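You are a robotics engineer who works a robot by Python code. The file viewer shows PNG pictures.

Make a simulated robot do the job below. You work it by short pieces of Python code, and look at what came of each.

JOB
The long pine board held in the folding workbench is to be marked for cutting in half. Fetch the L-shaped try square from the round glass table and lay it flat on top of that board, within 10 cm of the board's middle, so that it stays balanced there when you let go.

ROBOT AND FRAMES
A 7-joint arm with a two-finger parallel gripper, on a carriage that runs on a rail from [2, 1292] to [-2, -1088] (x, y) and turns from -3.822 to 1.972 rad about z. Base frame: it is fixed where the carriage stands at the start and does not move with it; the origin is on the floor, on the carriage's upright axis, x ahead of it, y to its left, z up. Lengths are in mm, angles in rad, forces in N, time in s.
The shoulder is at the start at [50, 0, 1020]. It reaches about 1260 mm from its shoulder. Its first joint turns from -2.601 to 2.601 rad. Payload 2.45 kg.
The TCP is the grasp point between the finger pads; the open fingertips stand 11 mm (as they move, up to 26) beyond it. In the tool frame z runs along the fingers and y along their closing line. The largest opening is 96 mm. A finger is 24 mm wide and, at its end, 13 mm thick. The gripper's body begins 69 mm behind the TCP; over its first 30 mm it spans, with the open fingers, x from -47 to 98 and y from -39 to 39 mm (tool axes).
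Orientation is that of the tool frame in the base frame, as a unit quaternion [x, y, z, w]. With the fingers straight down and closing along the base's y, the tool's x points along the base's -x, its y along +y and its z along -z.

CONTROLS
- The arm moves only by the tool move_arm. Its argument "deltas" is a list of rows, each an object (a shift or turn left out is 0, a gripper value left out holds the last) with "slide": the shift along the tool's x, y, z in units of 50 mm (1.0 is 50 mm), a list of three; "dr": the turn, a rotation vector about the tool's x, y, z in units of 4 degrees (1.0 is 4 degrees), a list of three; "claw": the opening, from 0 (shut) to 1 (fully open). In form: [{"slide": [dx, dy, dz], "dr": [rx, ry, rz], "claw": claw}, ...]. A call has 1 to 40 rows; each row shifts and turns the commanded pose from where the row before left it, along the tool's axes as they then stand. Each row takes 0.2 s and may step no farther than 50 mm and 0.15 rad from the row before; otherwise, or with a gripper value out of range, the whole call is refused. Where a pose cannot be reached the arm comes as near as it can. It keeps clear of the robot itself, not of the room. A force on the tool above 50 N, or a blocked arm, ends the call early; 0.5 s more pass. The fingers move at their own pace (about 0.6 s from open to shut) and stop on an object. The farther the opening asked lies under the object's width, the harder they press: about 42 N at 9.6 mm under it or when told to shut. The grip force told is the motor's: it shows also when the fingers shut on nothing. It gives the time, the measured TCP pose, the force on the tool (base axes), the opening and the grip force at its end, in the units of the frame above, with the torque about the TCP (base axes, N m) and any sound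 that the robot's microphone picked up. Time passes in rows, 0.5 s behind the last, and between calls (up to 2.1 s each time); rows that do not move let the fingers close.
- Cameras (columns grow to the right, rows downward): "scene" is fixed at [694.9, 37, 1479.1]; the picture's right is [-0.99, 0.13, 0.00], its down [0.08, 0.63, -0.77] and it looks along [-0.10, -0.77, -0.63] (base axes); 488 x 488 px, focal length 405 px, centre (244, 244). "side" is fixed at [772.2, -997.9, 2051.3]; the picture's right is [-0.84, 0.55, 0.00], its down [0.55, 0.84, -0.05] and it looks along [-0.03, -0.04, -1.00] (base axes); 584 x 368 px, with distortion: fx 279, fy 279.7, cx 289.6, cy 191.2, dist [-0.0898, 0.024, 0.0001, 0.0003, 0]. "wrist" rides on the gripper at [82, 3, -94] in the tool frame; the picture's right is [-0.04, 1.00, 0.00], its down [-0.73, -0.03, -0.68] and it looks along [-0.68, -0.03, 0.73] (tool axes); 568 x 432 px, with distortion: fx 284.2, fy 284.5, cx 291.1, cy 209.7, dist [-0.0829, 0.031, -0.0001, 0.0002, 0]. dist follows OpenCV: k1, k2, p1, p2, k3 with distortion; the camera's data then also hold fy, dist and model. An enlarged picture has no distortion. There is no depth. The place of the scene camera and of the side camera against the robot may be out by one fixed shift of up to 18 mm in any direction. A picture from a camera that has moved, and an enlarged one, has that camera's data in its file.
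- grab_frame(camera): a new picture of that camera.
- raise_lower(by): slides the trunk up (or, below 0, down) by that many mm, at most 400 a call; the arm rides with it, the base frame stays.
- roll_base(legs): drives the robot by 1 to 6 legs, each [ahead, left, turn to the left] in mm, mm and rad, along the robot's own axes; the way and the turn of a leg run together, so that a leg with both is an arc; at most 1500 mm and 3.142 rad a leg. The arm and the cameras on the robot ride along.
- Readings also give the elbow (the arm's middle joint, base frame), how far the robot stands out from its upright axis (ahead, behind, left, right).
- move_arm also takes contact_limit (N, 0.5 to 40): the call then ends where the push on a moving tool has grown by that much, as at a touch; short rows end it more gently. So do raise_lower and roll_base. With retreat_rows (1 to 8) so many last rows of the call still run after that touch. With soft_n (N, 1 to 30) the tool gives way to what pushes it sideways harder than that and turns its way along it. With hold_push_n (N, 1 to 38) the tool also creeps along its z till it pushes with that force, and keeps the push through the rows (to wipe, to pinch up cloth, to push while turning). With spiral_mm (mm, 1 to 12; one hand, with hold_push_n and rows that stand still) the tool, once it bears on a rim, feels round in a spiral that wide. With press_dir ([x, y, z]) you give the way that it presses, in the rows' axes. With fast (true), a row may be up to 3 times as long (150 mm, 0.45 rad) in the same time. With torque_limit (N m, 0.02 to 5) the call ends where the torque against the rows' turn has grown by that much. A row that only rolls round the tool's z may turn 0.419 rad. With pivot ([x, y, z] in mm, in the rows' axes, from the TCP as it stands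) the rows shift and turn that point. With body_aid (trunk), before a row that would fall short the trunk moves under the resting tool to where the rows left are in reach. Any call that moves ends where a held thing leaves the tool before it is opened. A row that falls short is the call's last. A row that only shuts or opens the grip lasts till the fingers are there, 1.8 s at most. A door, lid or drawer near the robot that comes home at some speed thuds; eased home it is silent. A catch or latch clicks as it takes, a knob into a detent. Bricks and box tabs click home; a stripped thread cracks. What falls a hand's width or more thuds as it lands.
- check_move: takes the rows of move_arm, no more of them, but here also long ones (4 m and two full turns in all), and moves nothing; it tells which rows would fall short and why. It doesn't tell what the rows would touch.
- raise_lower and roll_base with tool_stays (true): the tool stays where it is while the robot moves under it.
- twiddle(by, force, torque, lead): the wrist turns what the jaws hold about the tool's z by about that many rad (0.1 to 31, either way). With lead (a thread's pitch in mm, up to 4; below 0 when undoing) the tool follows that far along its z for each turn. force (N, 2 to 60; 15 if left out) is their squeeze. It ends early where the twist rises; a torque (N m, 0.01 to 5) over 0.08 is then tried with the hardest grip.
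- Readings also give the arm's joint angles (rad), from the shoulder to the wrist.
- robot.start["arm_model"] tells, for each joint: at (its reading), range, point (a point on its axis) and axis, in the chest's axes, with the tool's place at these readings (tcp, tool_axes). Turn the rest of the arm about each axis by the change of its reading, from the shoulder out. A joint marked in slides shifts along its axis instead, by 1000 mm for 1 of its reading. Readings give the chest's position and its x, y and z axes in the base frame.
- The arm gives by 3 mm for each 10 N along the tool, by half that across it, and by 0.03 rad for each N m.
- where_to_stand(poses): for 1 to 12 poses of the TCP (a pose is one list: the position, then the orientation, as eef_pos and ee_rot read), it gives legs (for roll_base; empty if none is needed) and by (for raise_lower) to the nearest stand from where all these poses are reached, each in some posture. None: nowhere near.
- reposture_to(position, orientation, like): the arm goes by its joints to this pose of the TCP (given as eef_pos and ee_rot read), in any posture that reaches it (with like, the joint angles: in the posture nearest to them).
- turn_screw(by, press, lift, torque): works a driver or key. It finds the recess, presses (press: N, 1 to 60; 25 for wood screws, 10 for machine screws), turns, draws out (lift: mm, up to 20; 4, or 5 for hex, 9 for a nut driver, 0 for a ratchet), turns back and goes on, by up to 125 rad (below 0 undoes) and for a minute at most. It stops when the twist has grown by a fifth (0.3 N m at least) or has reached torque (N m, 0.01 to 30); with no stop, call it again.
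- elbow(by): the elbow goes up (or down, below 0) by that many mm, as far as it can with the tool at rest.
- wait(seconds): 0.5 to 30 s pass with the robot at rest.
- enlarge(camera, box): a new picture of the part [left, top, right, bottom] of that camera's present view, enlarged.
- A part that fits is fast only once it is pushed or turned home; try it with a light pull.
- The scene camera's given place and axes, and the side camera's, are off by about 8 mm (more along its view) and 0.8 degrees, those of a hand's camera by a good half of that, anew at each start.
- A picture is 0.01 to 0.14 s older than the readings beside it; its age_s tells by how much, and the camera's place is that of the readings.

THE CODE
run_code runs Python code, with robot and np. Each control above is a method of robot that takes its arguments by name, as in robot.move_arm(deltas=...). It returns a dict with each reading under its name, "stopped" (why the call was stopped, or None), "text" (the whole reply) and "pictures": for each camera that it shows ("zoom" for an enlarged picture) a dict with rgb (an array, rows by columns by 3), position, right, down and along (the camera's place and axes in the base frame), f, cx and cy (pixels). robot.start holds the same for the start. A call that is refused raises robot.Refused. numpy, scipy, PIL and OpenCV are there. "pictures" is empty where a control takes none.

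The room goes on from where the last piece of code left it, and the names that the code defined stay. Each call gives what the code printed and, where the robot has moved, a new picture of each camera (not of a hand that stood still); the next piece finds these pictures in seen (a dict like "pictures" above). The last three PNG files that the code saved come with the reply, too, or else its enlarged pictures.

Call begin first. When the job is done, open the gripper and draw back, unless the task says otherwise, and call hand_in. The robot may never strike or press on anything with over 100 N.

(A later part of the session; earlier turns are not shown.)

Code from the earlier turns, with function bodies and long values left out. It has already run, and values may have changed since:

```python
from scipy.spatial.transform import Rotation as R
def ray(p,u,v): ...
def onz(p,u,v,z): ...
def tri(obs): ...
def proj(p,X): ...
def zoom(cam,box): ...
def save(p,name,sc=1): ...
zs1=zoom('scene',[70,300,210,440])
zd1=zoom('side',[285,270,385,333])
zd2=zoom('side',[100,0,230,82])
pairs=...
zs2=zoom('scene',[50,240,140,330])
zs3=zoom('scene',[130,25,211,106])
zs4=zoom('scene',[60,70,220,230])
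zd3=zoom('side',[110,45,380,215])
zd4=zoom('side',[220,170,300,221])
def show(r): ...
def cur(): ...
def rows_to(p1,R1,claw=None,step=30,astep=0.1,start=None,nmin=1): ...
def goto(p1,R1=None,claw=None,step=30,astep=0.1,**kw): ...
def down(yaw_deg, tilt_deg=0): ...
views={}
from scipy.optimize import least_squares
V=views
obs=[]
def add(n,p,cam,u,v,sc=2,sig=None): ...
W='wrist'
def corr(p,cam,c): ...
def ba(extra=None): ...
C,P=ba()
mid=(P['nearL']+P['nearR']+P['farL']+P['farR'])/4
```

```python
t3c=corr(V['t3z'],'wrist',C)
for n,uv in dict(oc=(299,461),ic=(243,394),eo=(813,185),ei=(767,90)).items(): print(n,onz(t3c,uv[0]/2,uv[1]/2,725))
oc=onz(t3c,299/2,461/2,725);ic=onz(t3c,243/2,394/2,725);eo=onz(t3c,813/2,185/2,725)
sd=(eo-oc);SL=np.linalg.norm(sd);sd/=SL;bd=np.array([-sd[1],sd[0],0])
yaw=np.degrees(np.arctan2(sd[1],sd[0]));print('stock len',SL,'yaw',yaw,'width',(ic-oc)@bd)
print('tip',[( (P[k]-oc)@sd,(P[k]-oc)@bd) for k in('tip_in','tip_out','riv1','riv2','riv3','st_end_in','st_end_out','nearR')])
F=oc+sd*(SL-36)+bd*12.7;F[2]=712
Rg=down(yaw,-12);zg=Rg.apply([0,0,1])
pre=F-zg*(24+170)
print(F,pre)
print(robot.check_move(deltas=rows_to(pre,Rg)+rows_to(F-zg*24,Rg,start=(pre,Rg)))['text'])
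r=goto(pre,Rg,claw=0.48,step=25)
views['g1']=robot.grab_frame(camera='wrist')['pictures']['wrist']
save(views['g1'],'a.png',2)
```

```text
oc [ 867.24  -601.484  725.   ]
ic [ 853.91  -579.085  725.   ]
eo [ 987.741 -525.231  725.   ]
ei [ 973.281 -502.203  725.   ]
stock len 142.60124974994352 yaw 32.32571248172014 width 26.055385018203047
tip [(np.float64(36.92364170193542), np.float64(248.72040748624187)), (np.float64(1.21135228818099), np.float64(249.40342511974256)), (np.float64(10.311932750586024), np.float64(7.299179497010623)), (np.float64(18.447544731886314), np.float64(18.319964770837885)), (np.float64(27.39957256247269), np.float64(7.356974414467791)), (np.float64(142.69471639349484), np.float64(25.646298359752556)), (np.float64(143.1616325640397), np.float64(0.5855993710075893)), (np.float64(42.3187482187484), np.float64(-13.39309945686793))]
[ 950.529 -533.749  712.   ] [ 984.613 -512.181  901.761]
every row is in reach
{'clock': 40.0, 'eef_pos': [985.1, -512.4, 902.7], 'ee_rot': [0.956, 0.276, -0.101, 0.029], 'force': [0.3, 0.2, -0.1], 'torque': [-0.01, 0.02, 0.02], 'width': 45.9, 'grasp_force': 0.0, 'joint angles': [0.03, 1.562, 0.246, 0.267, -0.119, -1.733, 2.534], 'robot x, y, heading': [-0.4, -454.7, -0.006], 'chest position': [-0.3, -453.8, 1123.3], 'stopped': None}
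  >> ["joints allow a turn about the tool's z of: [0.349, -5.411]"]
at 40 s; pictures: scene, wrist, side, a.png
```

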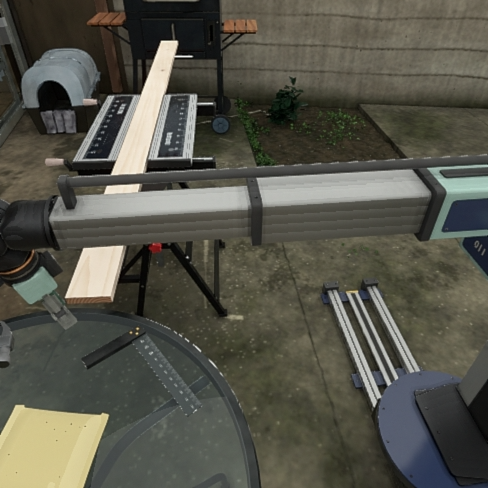

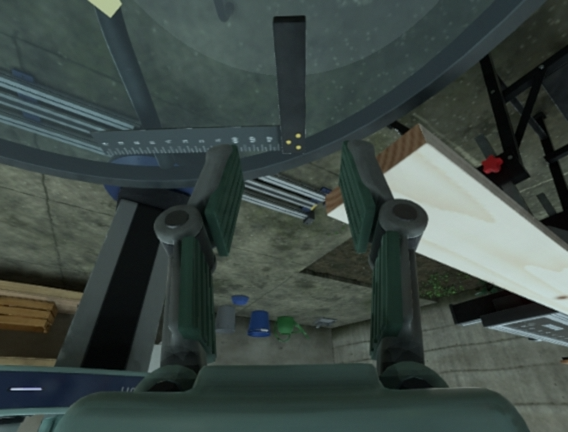

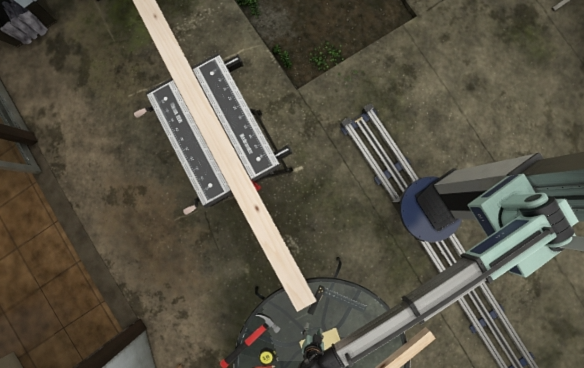

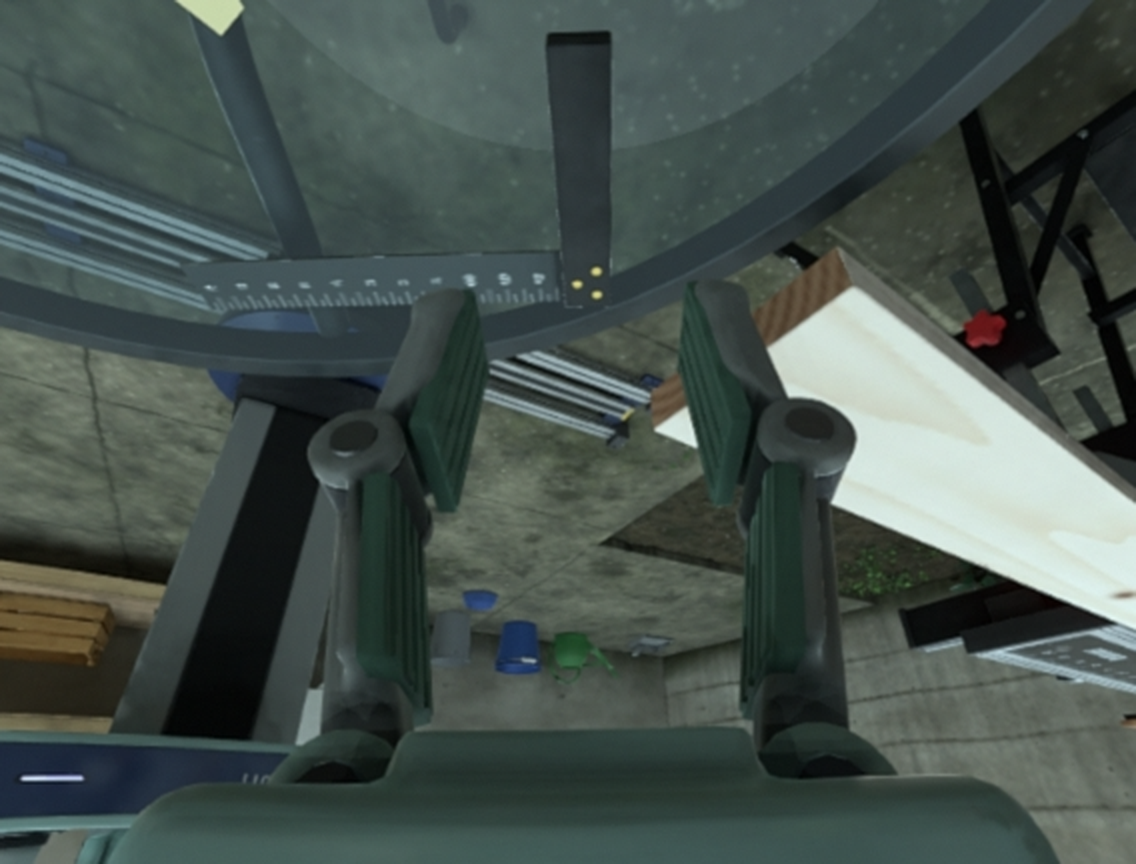

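```python
r=goto(F-zg*(24+55),Rg,step=15,contact_limit=6)
views['g2']=robot.grab_frame(camera='wrist')['pictures']['wrist']
save(views['g2'],'a.png',2)
z=zoom('scene',[0,220,180,400]);save(z,'b.png',2)
g=corr(views['g2'],'wrist',C)
for n in('riv1','riv2','riv3','st_end_in','st_end_out'): print(n,2*proj(g,P[n]))
```

```text
{'clock': 45.2, 'eef_pos': [965.5, -524.1, 787.2], 'ee_rot': [0.955, 0.277, -0.099, 0.029], 'force': [0.5, -0.1, 0.6], 'torque': [0.0, 0.0, 0.04], 'width': 45.9, 'grasp_force': 0.1, 'joint angles': [0.042, 1.443, 0.241, 0.262, -0.119, -1.613, 2.534], 'robot x, y, heading': [-0.4, -454.7, -0.006], 'chest position': [-0.3, -453.8, 1123.3], 'stopped': None}
  >> ["joints allow a turn about the tool's z of: [0.349, -5.411]"]
riv1 [601.573 442.681]
riv2 [574.771 432.335]
riv3 [601.045 419.314]
st_end_in [520.657 138.995]
st_end_out [623.931 134.369]
at 45 s; pictures: scene, wrist, side, a.png, b.png
```

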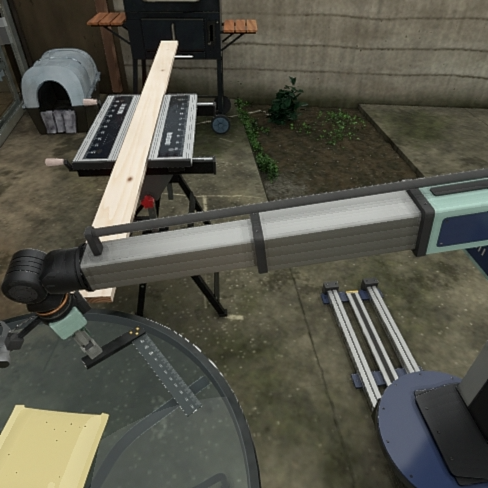

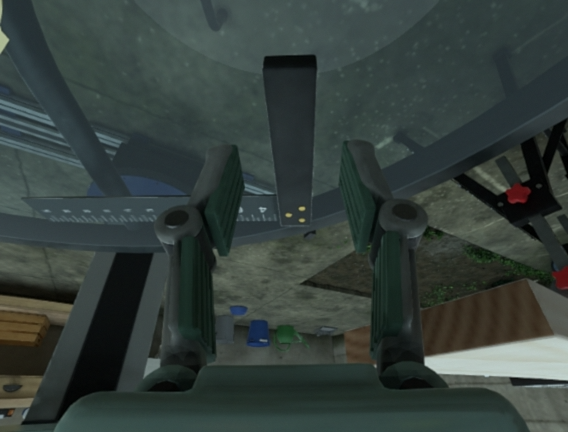

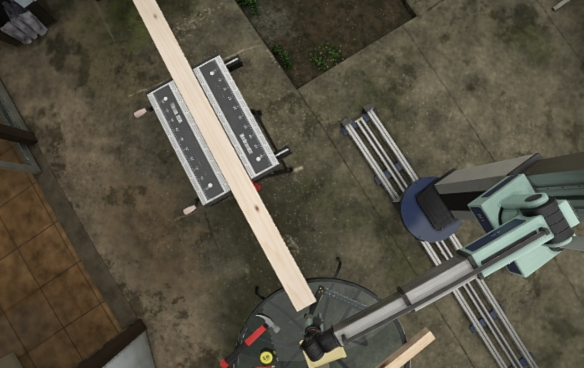

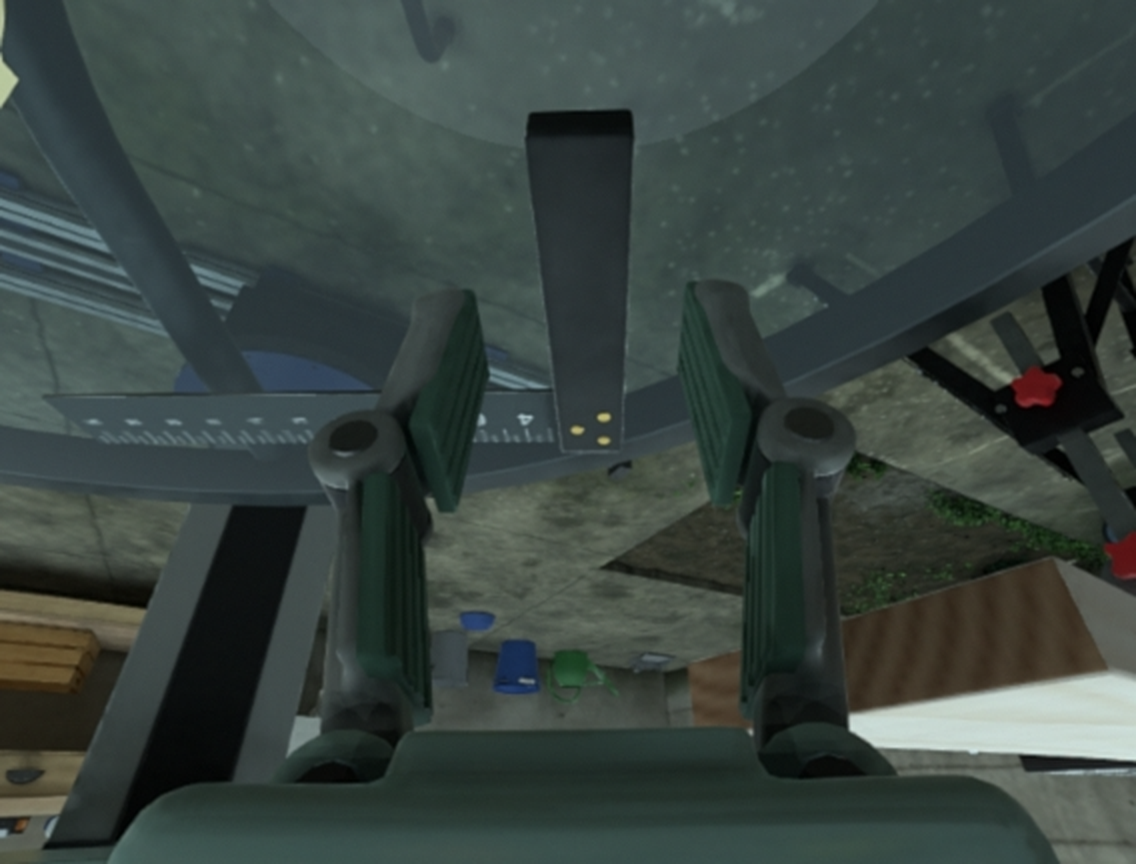

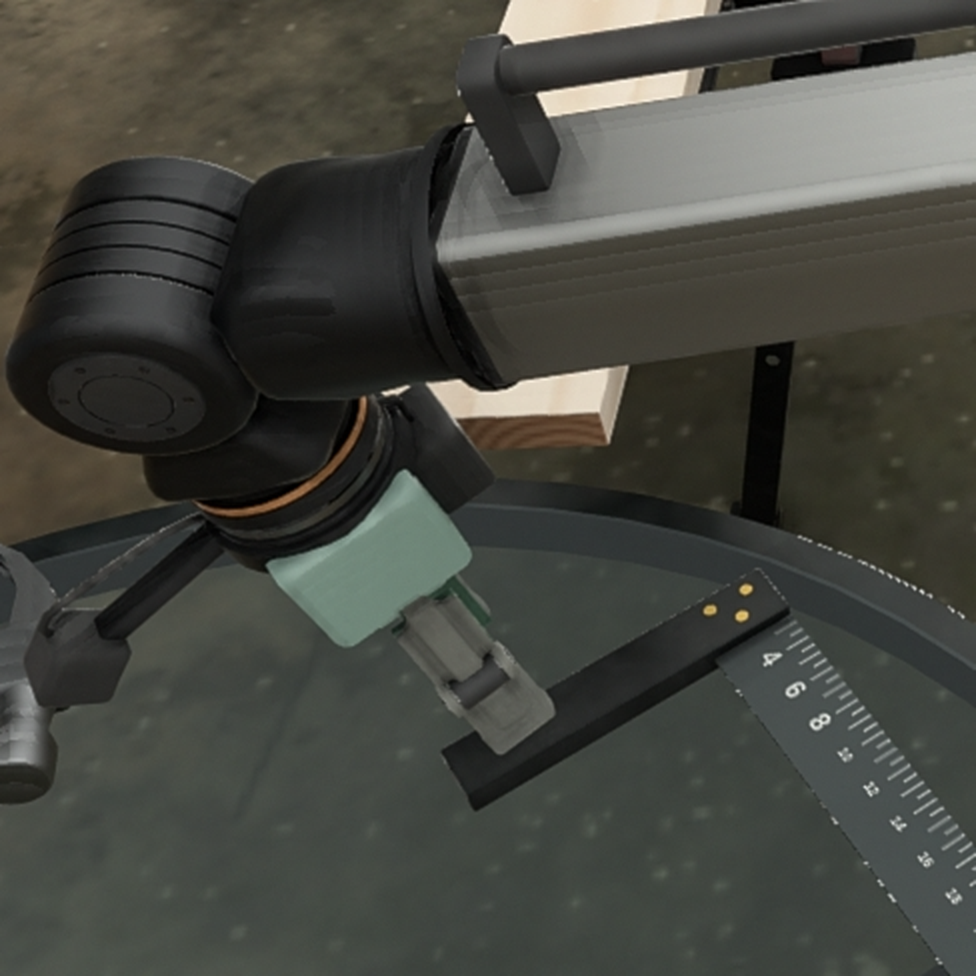

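```python
r=goto(F-zg*(24+16),Rg,claw=0.41,step=8,contact_limit=5)
if not r['stopped']:
    r=goto(F-zg*(24-8),Rg,step=1.5,contact_limit=3)
views['g3']=robot.grab_frame(camera='wrist')['pictures']['wrist']
save(views['g3'],'a.png',2)
z=zoom('scene',[30,280,150,400]);save(z,'b.png',2)
```

```text
{'clock': 47.1, 'eef_pos': [955.9, -530.0, 750.7], 'ee_rot': [0.955, 0.277, -0.099, 0.029], 'force': [0.1, -0.7, 0.5], 'torque': [-0.02, -0.05, -0.01], 'width': 39.6, 'grasp_force': 0.1, 'joint angles': [0.049, 1.405, 0.239, 0.26, -0.12, -1.574, 2.534], 'robot x, y, heading': [-0.4, -454.7, -0.006], 'chest position': [-0.2, -453.8, 1123.3], 'stopped': None}
  >> ["joints allow a turn about the tool's z of: [0.349, -5.411]"]
{'clock': 50.2, 'eef_pos': [953.5, -531.3, 737.0], 'ee_rot': [0.955, 0.277, -0.099, 0.029], 'force': [0.3, 0.5, -0.5], 'torque': [0.01, 0.04, 0.0], 'width': 39.6, 'grasp_force': 0.0, 'joint angles': [0.051, 1.389, 0.239, 0.26, -0.12, -1.559, 2.534], 'robot x, y, heading': [-0.4, -454.7, -0.006], 'chest position': [-0.3, -453.8, 1123.3], 'stopped': "stopped in row 13: the force on the tool changed by as much as was asked; the commanded pose now lies on the row's line, as far along as the tool got"}
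  >> ["joints allow a turn about the tool's z of: [0.349, -5.411]", "stopped in row 13: the force on the tool changed by as much as was asked; the commanded pose now lies on the row's line, as far along as the tool got"]
at 50 s; pictures: scene, wrist, side, a.png, b.png
```

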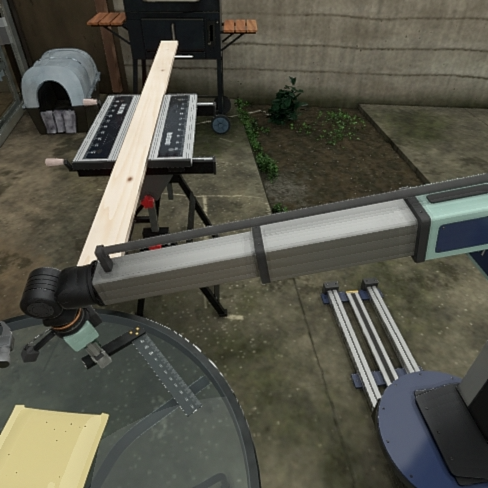

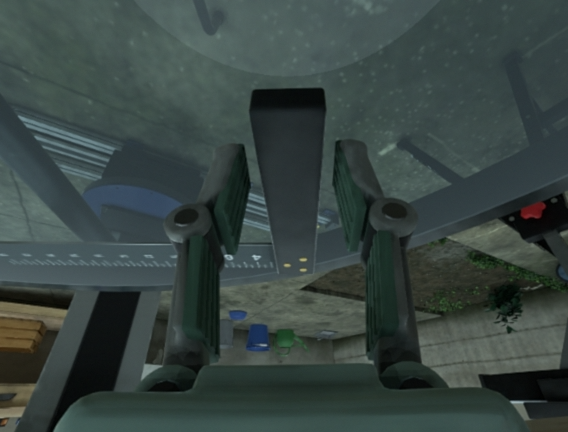

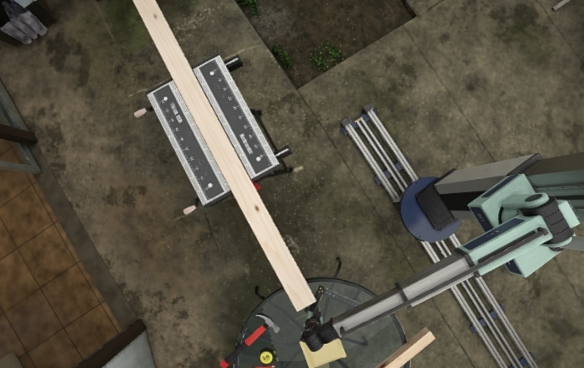

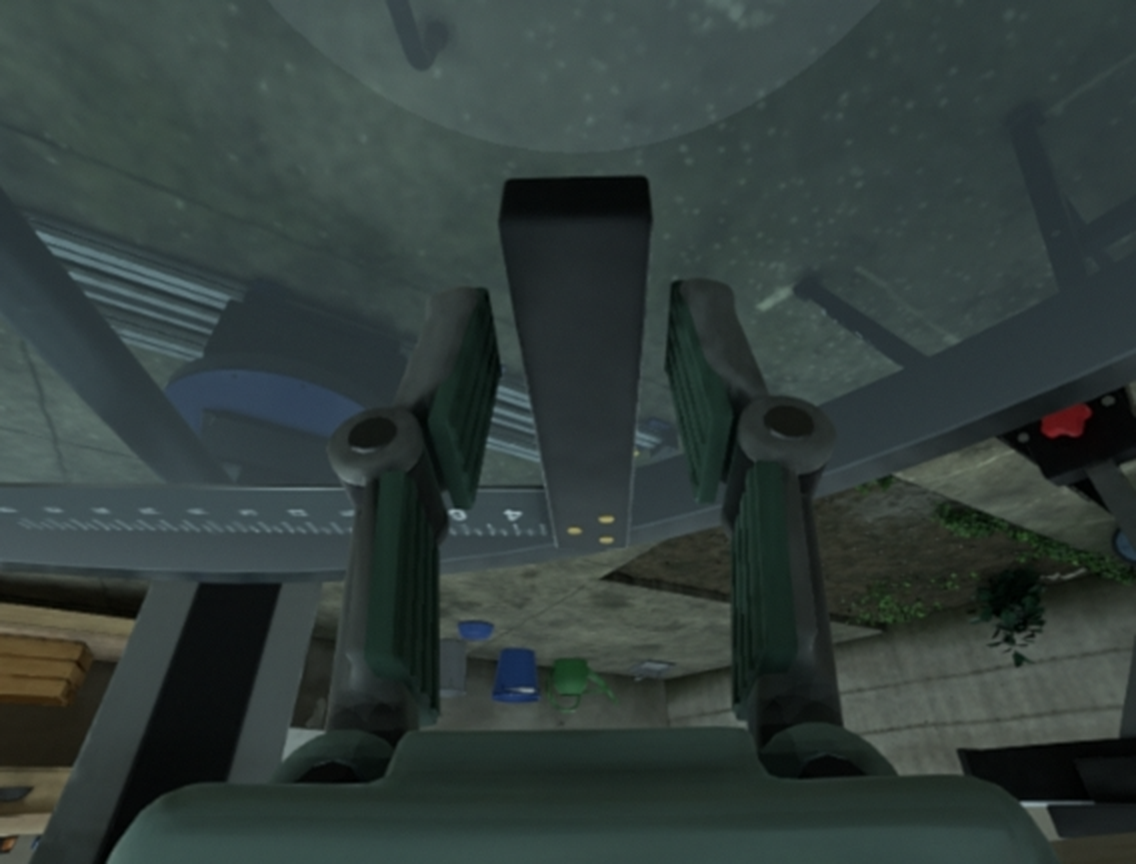

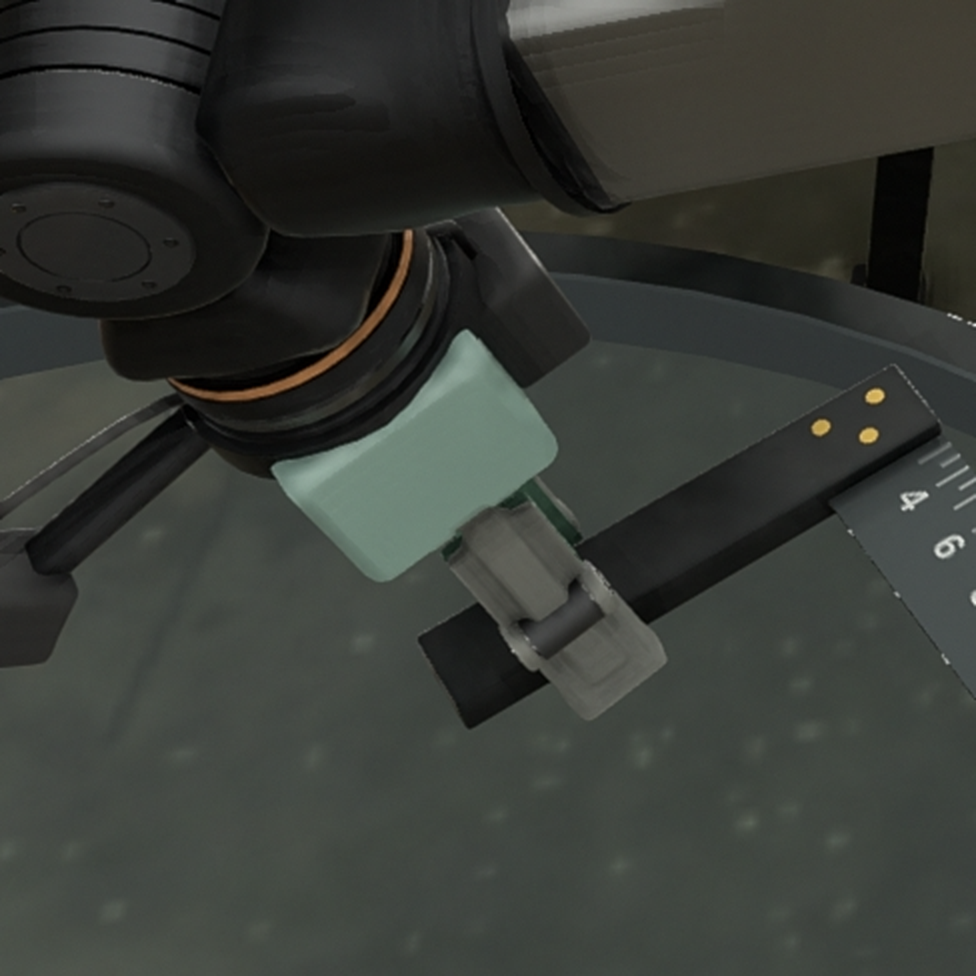

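```python
rows=[{'slide':[0,0,-1.5/50]},{},{'claw':0.34},{'claw':0.29},{'claw':0.25},{'claw':0.0},{},{},{}]
r=show(robot.move_arm(deltas=rows))
pg,Rgm=cur()
views['g4']=robot.grab_frame(camera='wrist')['pictures']['wrist']
save(views['g4'],'a.png',2)
```

```text
{'clock': 52.2, 'eef_pos': [955.2, -531.4, 738.0], 'ee_rot': [0.955, 0.276, -0.101, 0.033], 'force': [0.2, 0.2, -0.2], 'torque': [0.0, -0.04, -0.01], 'width': 27.3, 'grasp_force': 40.8, 'joint angles': [0.049, 1.391, 0.239, 0.26, -0.127, -1.56, 2.538], 'robot x, y, heading': [-0.4, -454.7, -0.006], 'chest position': [-0.3, -453.8, 1123.3], 'stopped': None}
  >> ['mean force: [0.02, 0.03, 0.1]', "joints allow a turn about the tool's z of: [0.349, -5.411]"]
at 52 s; pictures: scene, wrist, side, a.png
```

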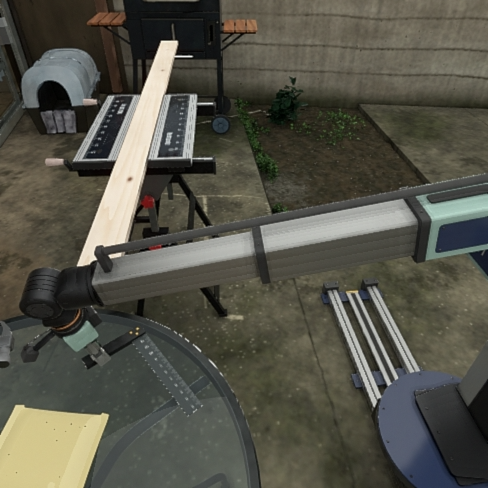

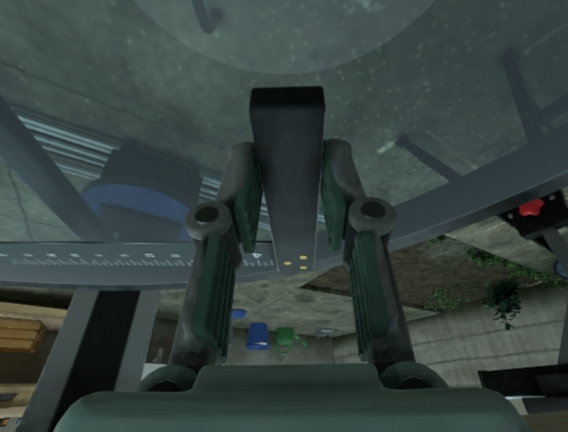

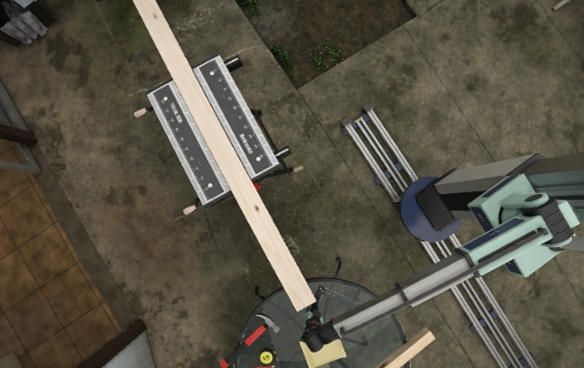

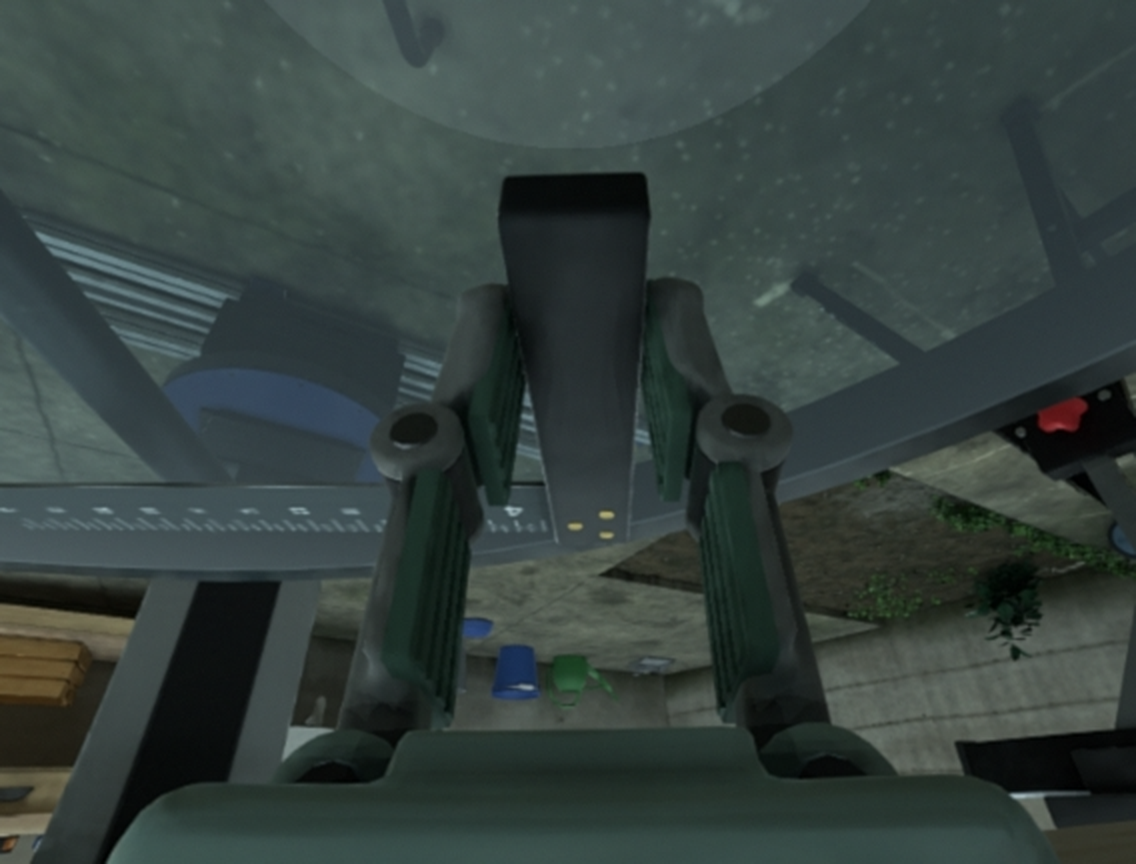

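```python
r=goto(pg+np.array([0,6,20]),Rgm,step=4)
r=show(robot.wait(seconds=2))
views['g5']=robot.grab_frame(camera='wrist')['pictures']['wrist']
save(views['g5'],'a.png',2)
```

```text
{'clock': 53.8, 'eef_pos': [954.8, -523.4, 758.3], 'ee_rot': [0.955, 0.276, -0.099, 0.033], 'force': [0.0, 0.6, -1.2], 'torque': [-0.03, -0.1, -0.01], 'width': 27.3, 'grasp_force': 40.4, 'joint angles': [0.042, 1.412, 0.237, 0.258, -0.127, -1.58, 2.541], 'robot x, y, heading': [-0.4, -454.7, -0.006], 'chest position': [-0.2, -453.8, 1123.3], 'stopped': None}
  >> ["joints allow a turn about the tool's z of: [0.349, -5.411]"]
{'clock': 55.8, 'eef_pos': [954.8, -523.3, 758.0], 'ee_rot': [0.955, 0.276, -0.099, 0.033], 'force': [-0.3, -0.8, -2.6], 'torque': [0.0, -0.11, 0.0], 'width': 27.3, 'grasp_force': 41.0, 'joint angles': [0.042, 1.41, 0.237, 0.258, -0.127, -1.58, 2.541], 'robot x, y, heading': [-0.4, -454.7, -0.006], 'chest position': [-0.1, -453.8, 1123.3], 'stopped': None}
  >> ['mean force: [-0.06, 0.02, -1.75]']
at 56 s; pictures: scene, wrist, side, a.png
```

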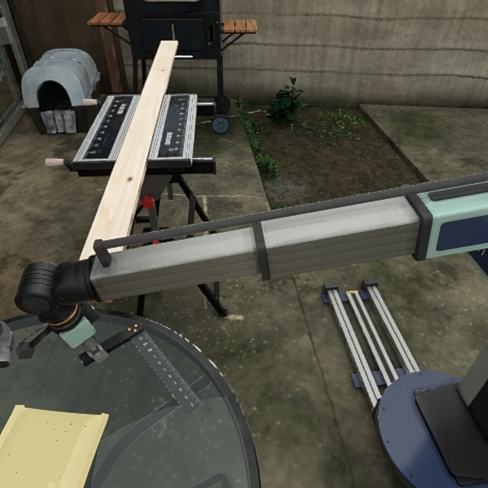

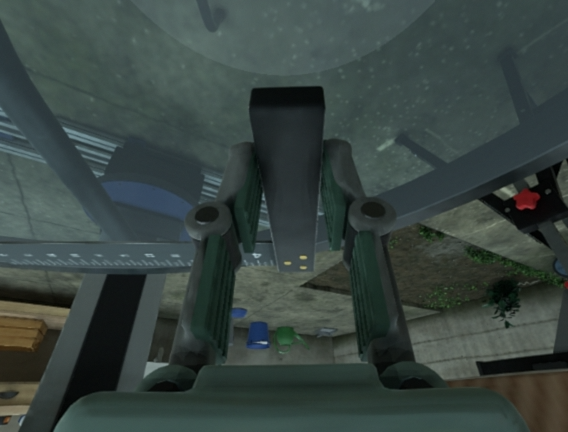

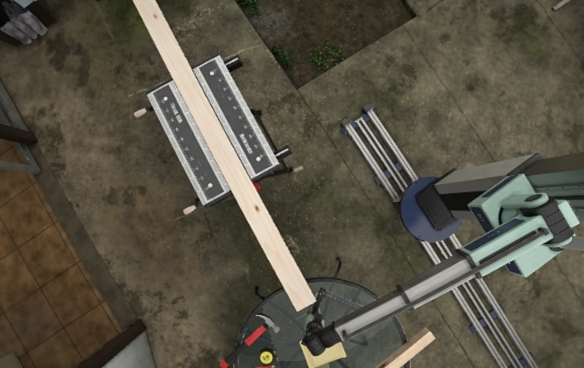

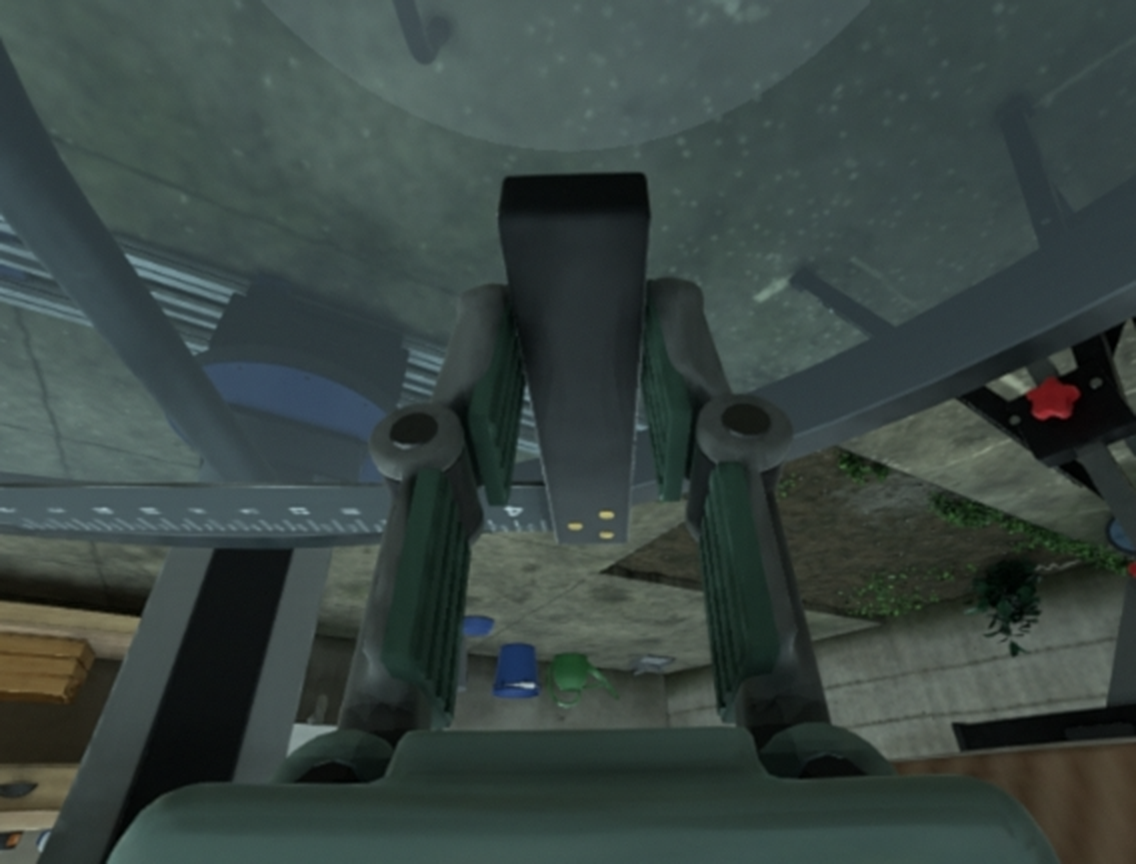

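```python
r=goto(pg+np.array([-10,75,50]),Rgm,step=12)
r=goto(pg+np.array([-40,75,250]),Rgm,step=20)
T=[];Fs=[]
for i in range(24):
    q=robot.wait(seconds=0.5);T.append(q['torque']);Fs.append(q['force'])
show(q)
T=np.array(T);Fs=np.array(Fs);print(T.mean(0),T.std(0),Fs.mean(0))
w=1.75;rc=np.array([T.mean(0)[1]/w,-T.mean(0)[0]/w,0])*1000
print('com from tcp',rc,'in square frame',(pg+rc-oc)@sd,(pg+rc-oc)@bd)
```

```text
{'clock': 57.6, 'eef_pos': [946.0, -459.0, 788.8], 'ee_rot': [0.955, 0.276, -0.101, 0.032], 'force': [-0.9, 0.4, -2.0], 'torque': [-0.03, -0.13, -0.02], 'width': 27.3, 'grasp_force': 41.0, 'joint angles': [-0.028, 1.442, 0.23, 0.251, -0.113, -1.621, 2.606], 'robot x, y, heading': [-0.4, -454.7, -0.006], 'chest position': [-0.1, -453.8, 1123.3], 'stopped': None}
  >> ["joints allow a turn about the tool's z of: [0.349, -5.585]"]
{'clock': 60.3, 'eef_pos': [914.2, -456.7, 988.6], 'ee_rot': [0.955, 0.276, -0.101, 0.032], 'force': [1.0, -0.4, -1.7], 'torque': [0.0, -0.1, -0.01], 'width': 27.3, 'grasp_force': 40.9, 'joint angles': [-0.031, 1.656, 0.213, 0.232, -0.117, -1.836, 2.585], 'robot x, y, heading': [-0.4, -454.7, -0.006], 'chest position': [-0.2, -453.8, 1123.3], 'stopped': None}
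  >> ["joints allow a turn about the tool's z of: [0.349, -5.585]"]
{'clock': 72.5, 'eef_pos': [914.4, -456.8, 988.3], 'ee_rot': [0.955, 0.276, -0.101, 0.032], 'force': [0.1, 0.4, -1.1], 'torque': [0.0, -0.08, 0.0], 'width': 27.3, 'grasp_force': 40.8, 'joint angles': [-0.031, 1.656, 0.213, 0.234, -0.117, -1.836, 2.585], 'robot x, y, heading': [-0.4, -454.7, -0.006], 'chest position': [-0.1, -453.8, 1123.3], 'stopped': None}
  >> ['mean force: [0.08, 0.25, -1.56]']
[ 0.005 -0.108  0.002] [0.017 0.022 0.021] [-0.133  0.025 -1.913]
com from tcp [-61.905  -2.619   0.   ] in square frame 58.09320871066636 43.07700295009375
at 72 s; pictures: scene, wrist, side
```

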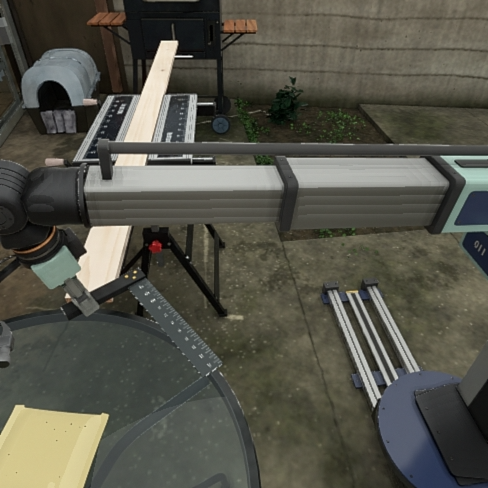

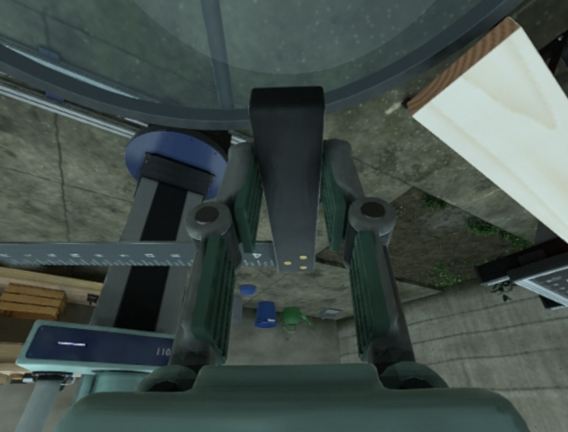

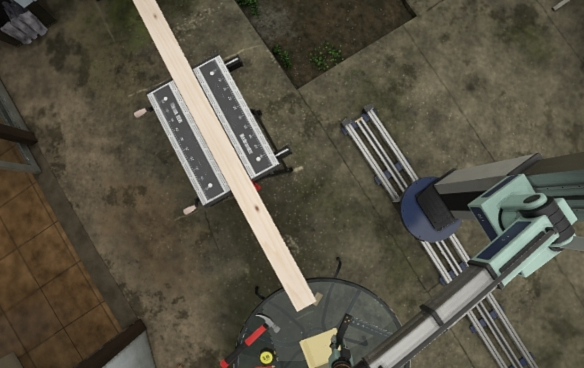

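```python
bdn=(P['farL']+P['farR']-P['nearL']-P['nearR']);bdn[2]=0;bdn/=np.linalg.norm(bdn)
sdn=np.array([bdn[1],-bdn[0],0]);yawn=np.degrees(np.arctan2(sdn[1],sdn[0]))
Rz=R.from_rotvec([0,0,np.radians(yawn-yaw)])
Rp=Rz*Rgm
ocn=mid-sdn*45-bdn*62
pp=ocn+Rz.apply(pg-oc);pp[2]=738+842.4-710.5
print(yawn,ocn,pp)
p0,_=cur()
tgt=np.array([pp[0],pp[1]+620,990])
print(tgt)
# turn first, over the table
print(robot.check_move(deltas=rows_to([850,-480,990],Rp,astep=0.07)+rows_to(tgt,Rp,start=(np.array([850,-480,990.]),Rp),step=150))['text'] if len(rows_to([850,-480,990],Rp,astep=0.07))<=36 else 'long')
r=goto([850,-480,990],Rp,astep=0.07)
```

```text
175.39565607659142 [  924.217 -1561.307   842.468] [  811.795 -1564.481   869.9  ]
[ 811.795 -944.481  990.   ]
every row is in reach
{'clock': 80.2, 'eef_pos': [851.0, -479.6, 990.4], 'ee_rot': [0.04, 0.993, -0.001, 0.108], 'force': [0.7, -0.2, -1.6], 'torque': [0.05, 0.07, 0.02], 'width': 27.3, 'grasp_force': 41.2, 'joint angles': [0.024, 1.676, 0.141, 0.159, -0.003, -1.461, 0.049], 'robot x, y, heading': [-0.4, -454.7, -0.006], 'chest position': [-0.0, -453.8, 1123.3], 'stopped': None}
  >> ["joints allow a turn about the tool's z of: [2.967, -2.967]"]
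at 80 s; pictures: scene, wrist, side
```

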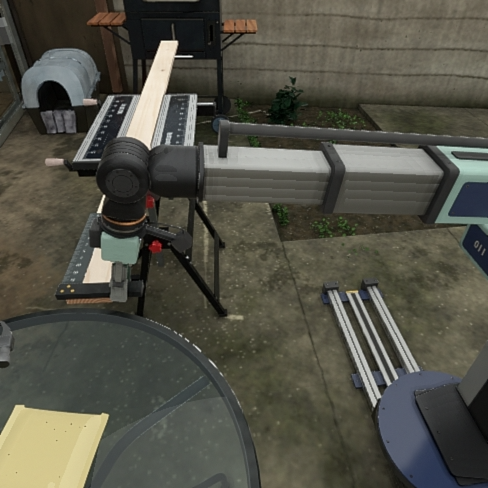

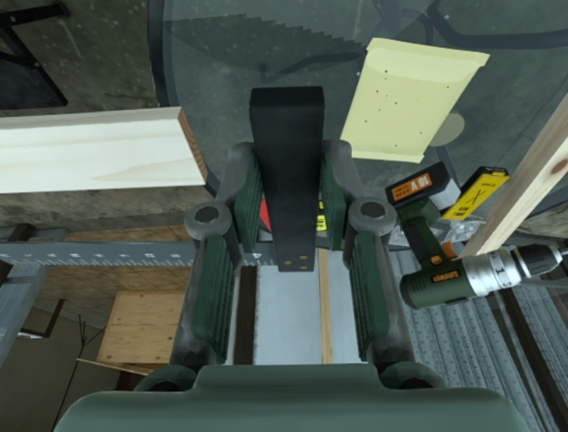

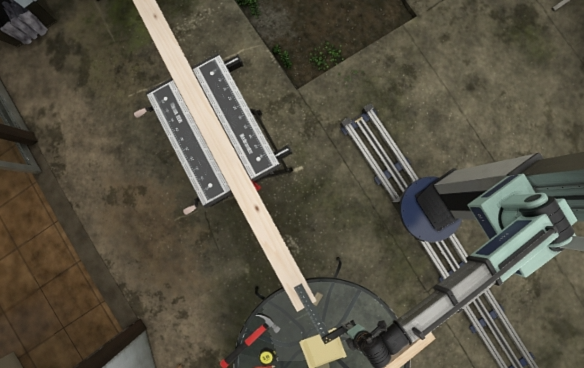

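```python
r=show(robot.roll_base(legs=[[0,-600,0]]))
if not r['stopped']:
    r=goto([pp[0],pp[1],960],Rp,step=25)
    r=goto(pp+[0,0,30],Rp,step=12,contact_limit=5)
views['p1']=robot.grab_frame(camera='wrist')['pictures']['wrist']
save(views['p1'],'a.png',2)
zp=zoom('scene',[100,70,200,170]);save(zp,'b.png',2)
zq=zoom('side',[140,50,270,132]);save(zq,'c.png',2)
```

```text
{'clock': 83.4, 'eef_pos': [849.4, -1076.6, 988.9], 'ee_rot': [0.04, 0.993, -0.001, 0.108], 'force': [-0.1, -0.9, -2.4], 'torque': [0.07, 0.11, 0.0], 'width': 27.3, 'grasp_force': 40.6, 'joint angles': [0.024, 1.676, 0.141, 0.159, -0.003, -1.461, 0.051], 'robot x, y, heading': [1.2, -1052.6, -0.006], 'chest position': [-1.1, -1052.2, 1121.5], 'stopped': None}
{'clock': 87.9, 'eef_pos': [812.6, -1564.0, 960.6], 'ee_rot': [0.04, 0.993, -0.001, 0.108], 'force': [-1.1, 0.3, -1.7], 'torque': [0.07, 0.1, 0.0], 'width': 27.3, 'grasp_force': 40.9, 'joint angles': [0.613, 1.627, 0.204, 0.22, 0.119, -1.447, -0.543], 'robot x, y, heading': [1.2, -1052.1, -0.006], 'chest position': [-2.9, -1049.5, 1122.2], 'stopped': None}
  >> ["joints allow a turn about the tool's z of: [3.491, -2.443]"]
{'clock': 90.8, 'eef_pos': [811.2, -1563.8, 899.2], 'ee_rot': [0.039, 0.994, 0.0, 0.106], 'force': [0.0, 0.5, -1.9], 'torque': [0.08, 0.07, 0.01], 'width': 27.3, 'grasp_force': 40.3, 'joint angles': [0.614, 1.557, 0.202, 0.218, 0.117, -1.381, -0.552], 'robot x, y, heading': [1.2, -1052.1, -0.006], 'chest position': [-2.9, -1049.4, 1122.2], 'stopped': None}
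  >> ["joints allow a turn about the tool's z of: [3.491, -2.443]"]
at 91 s; pictures: scene, wrist, side, a.png, b.png, c.png
```

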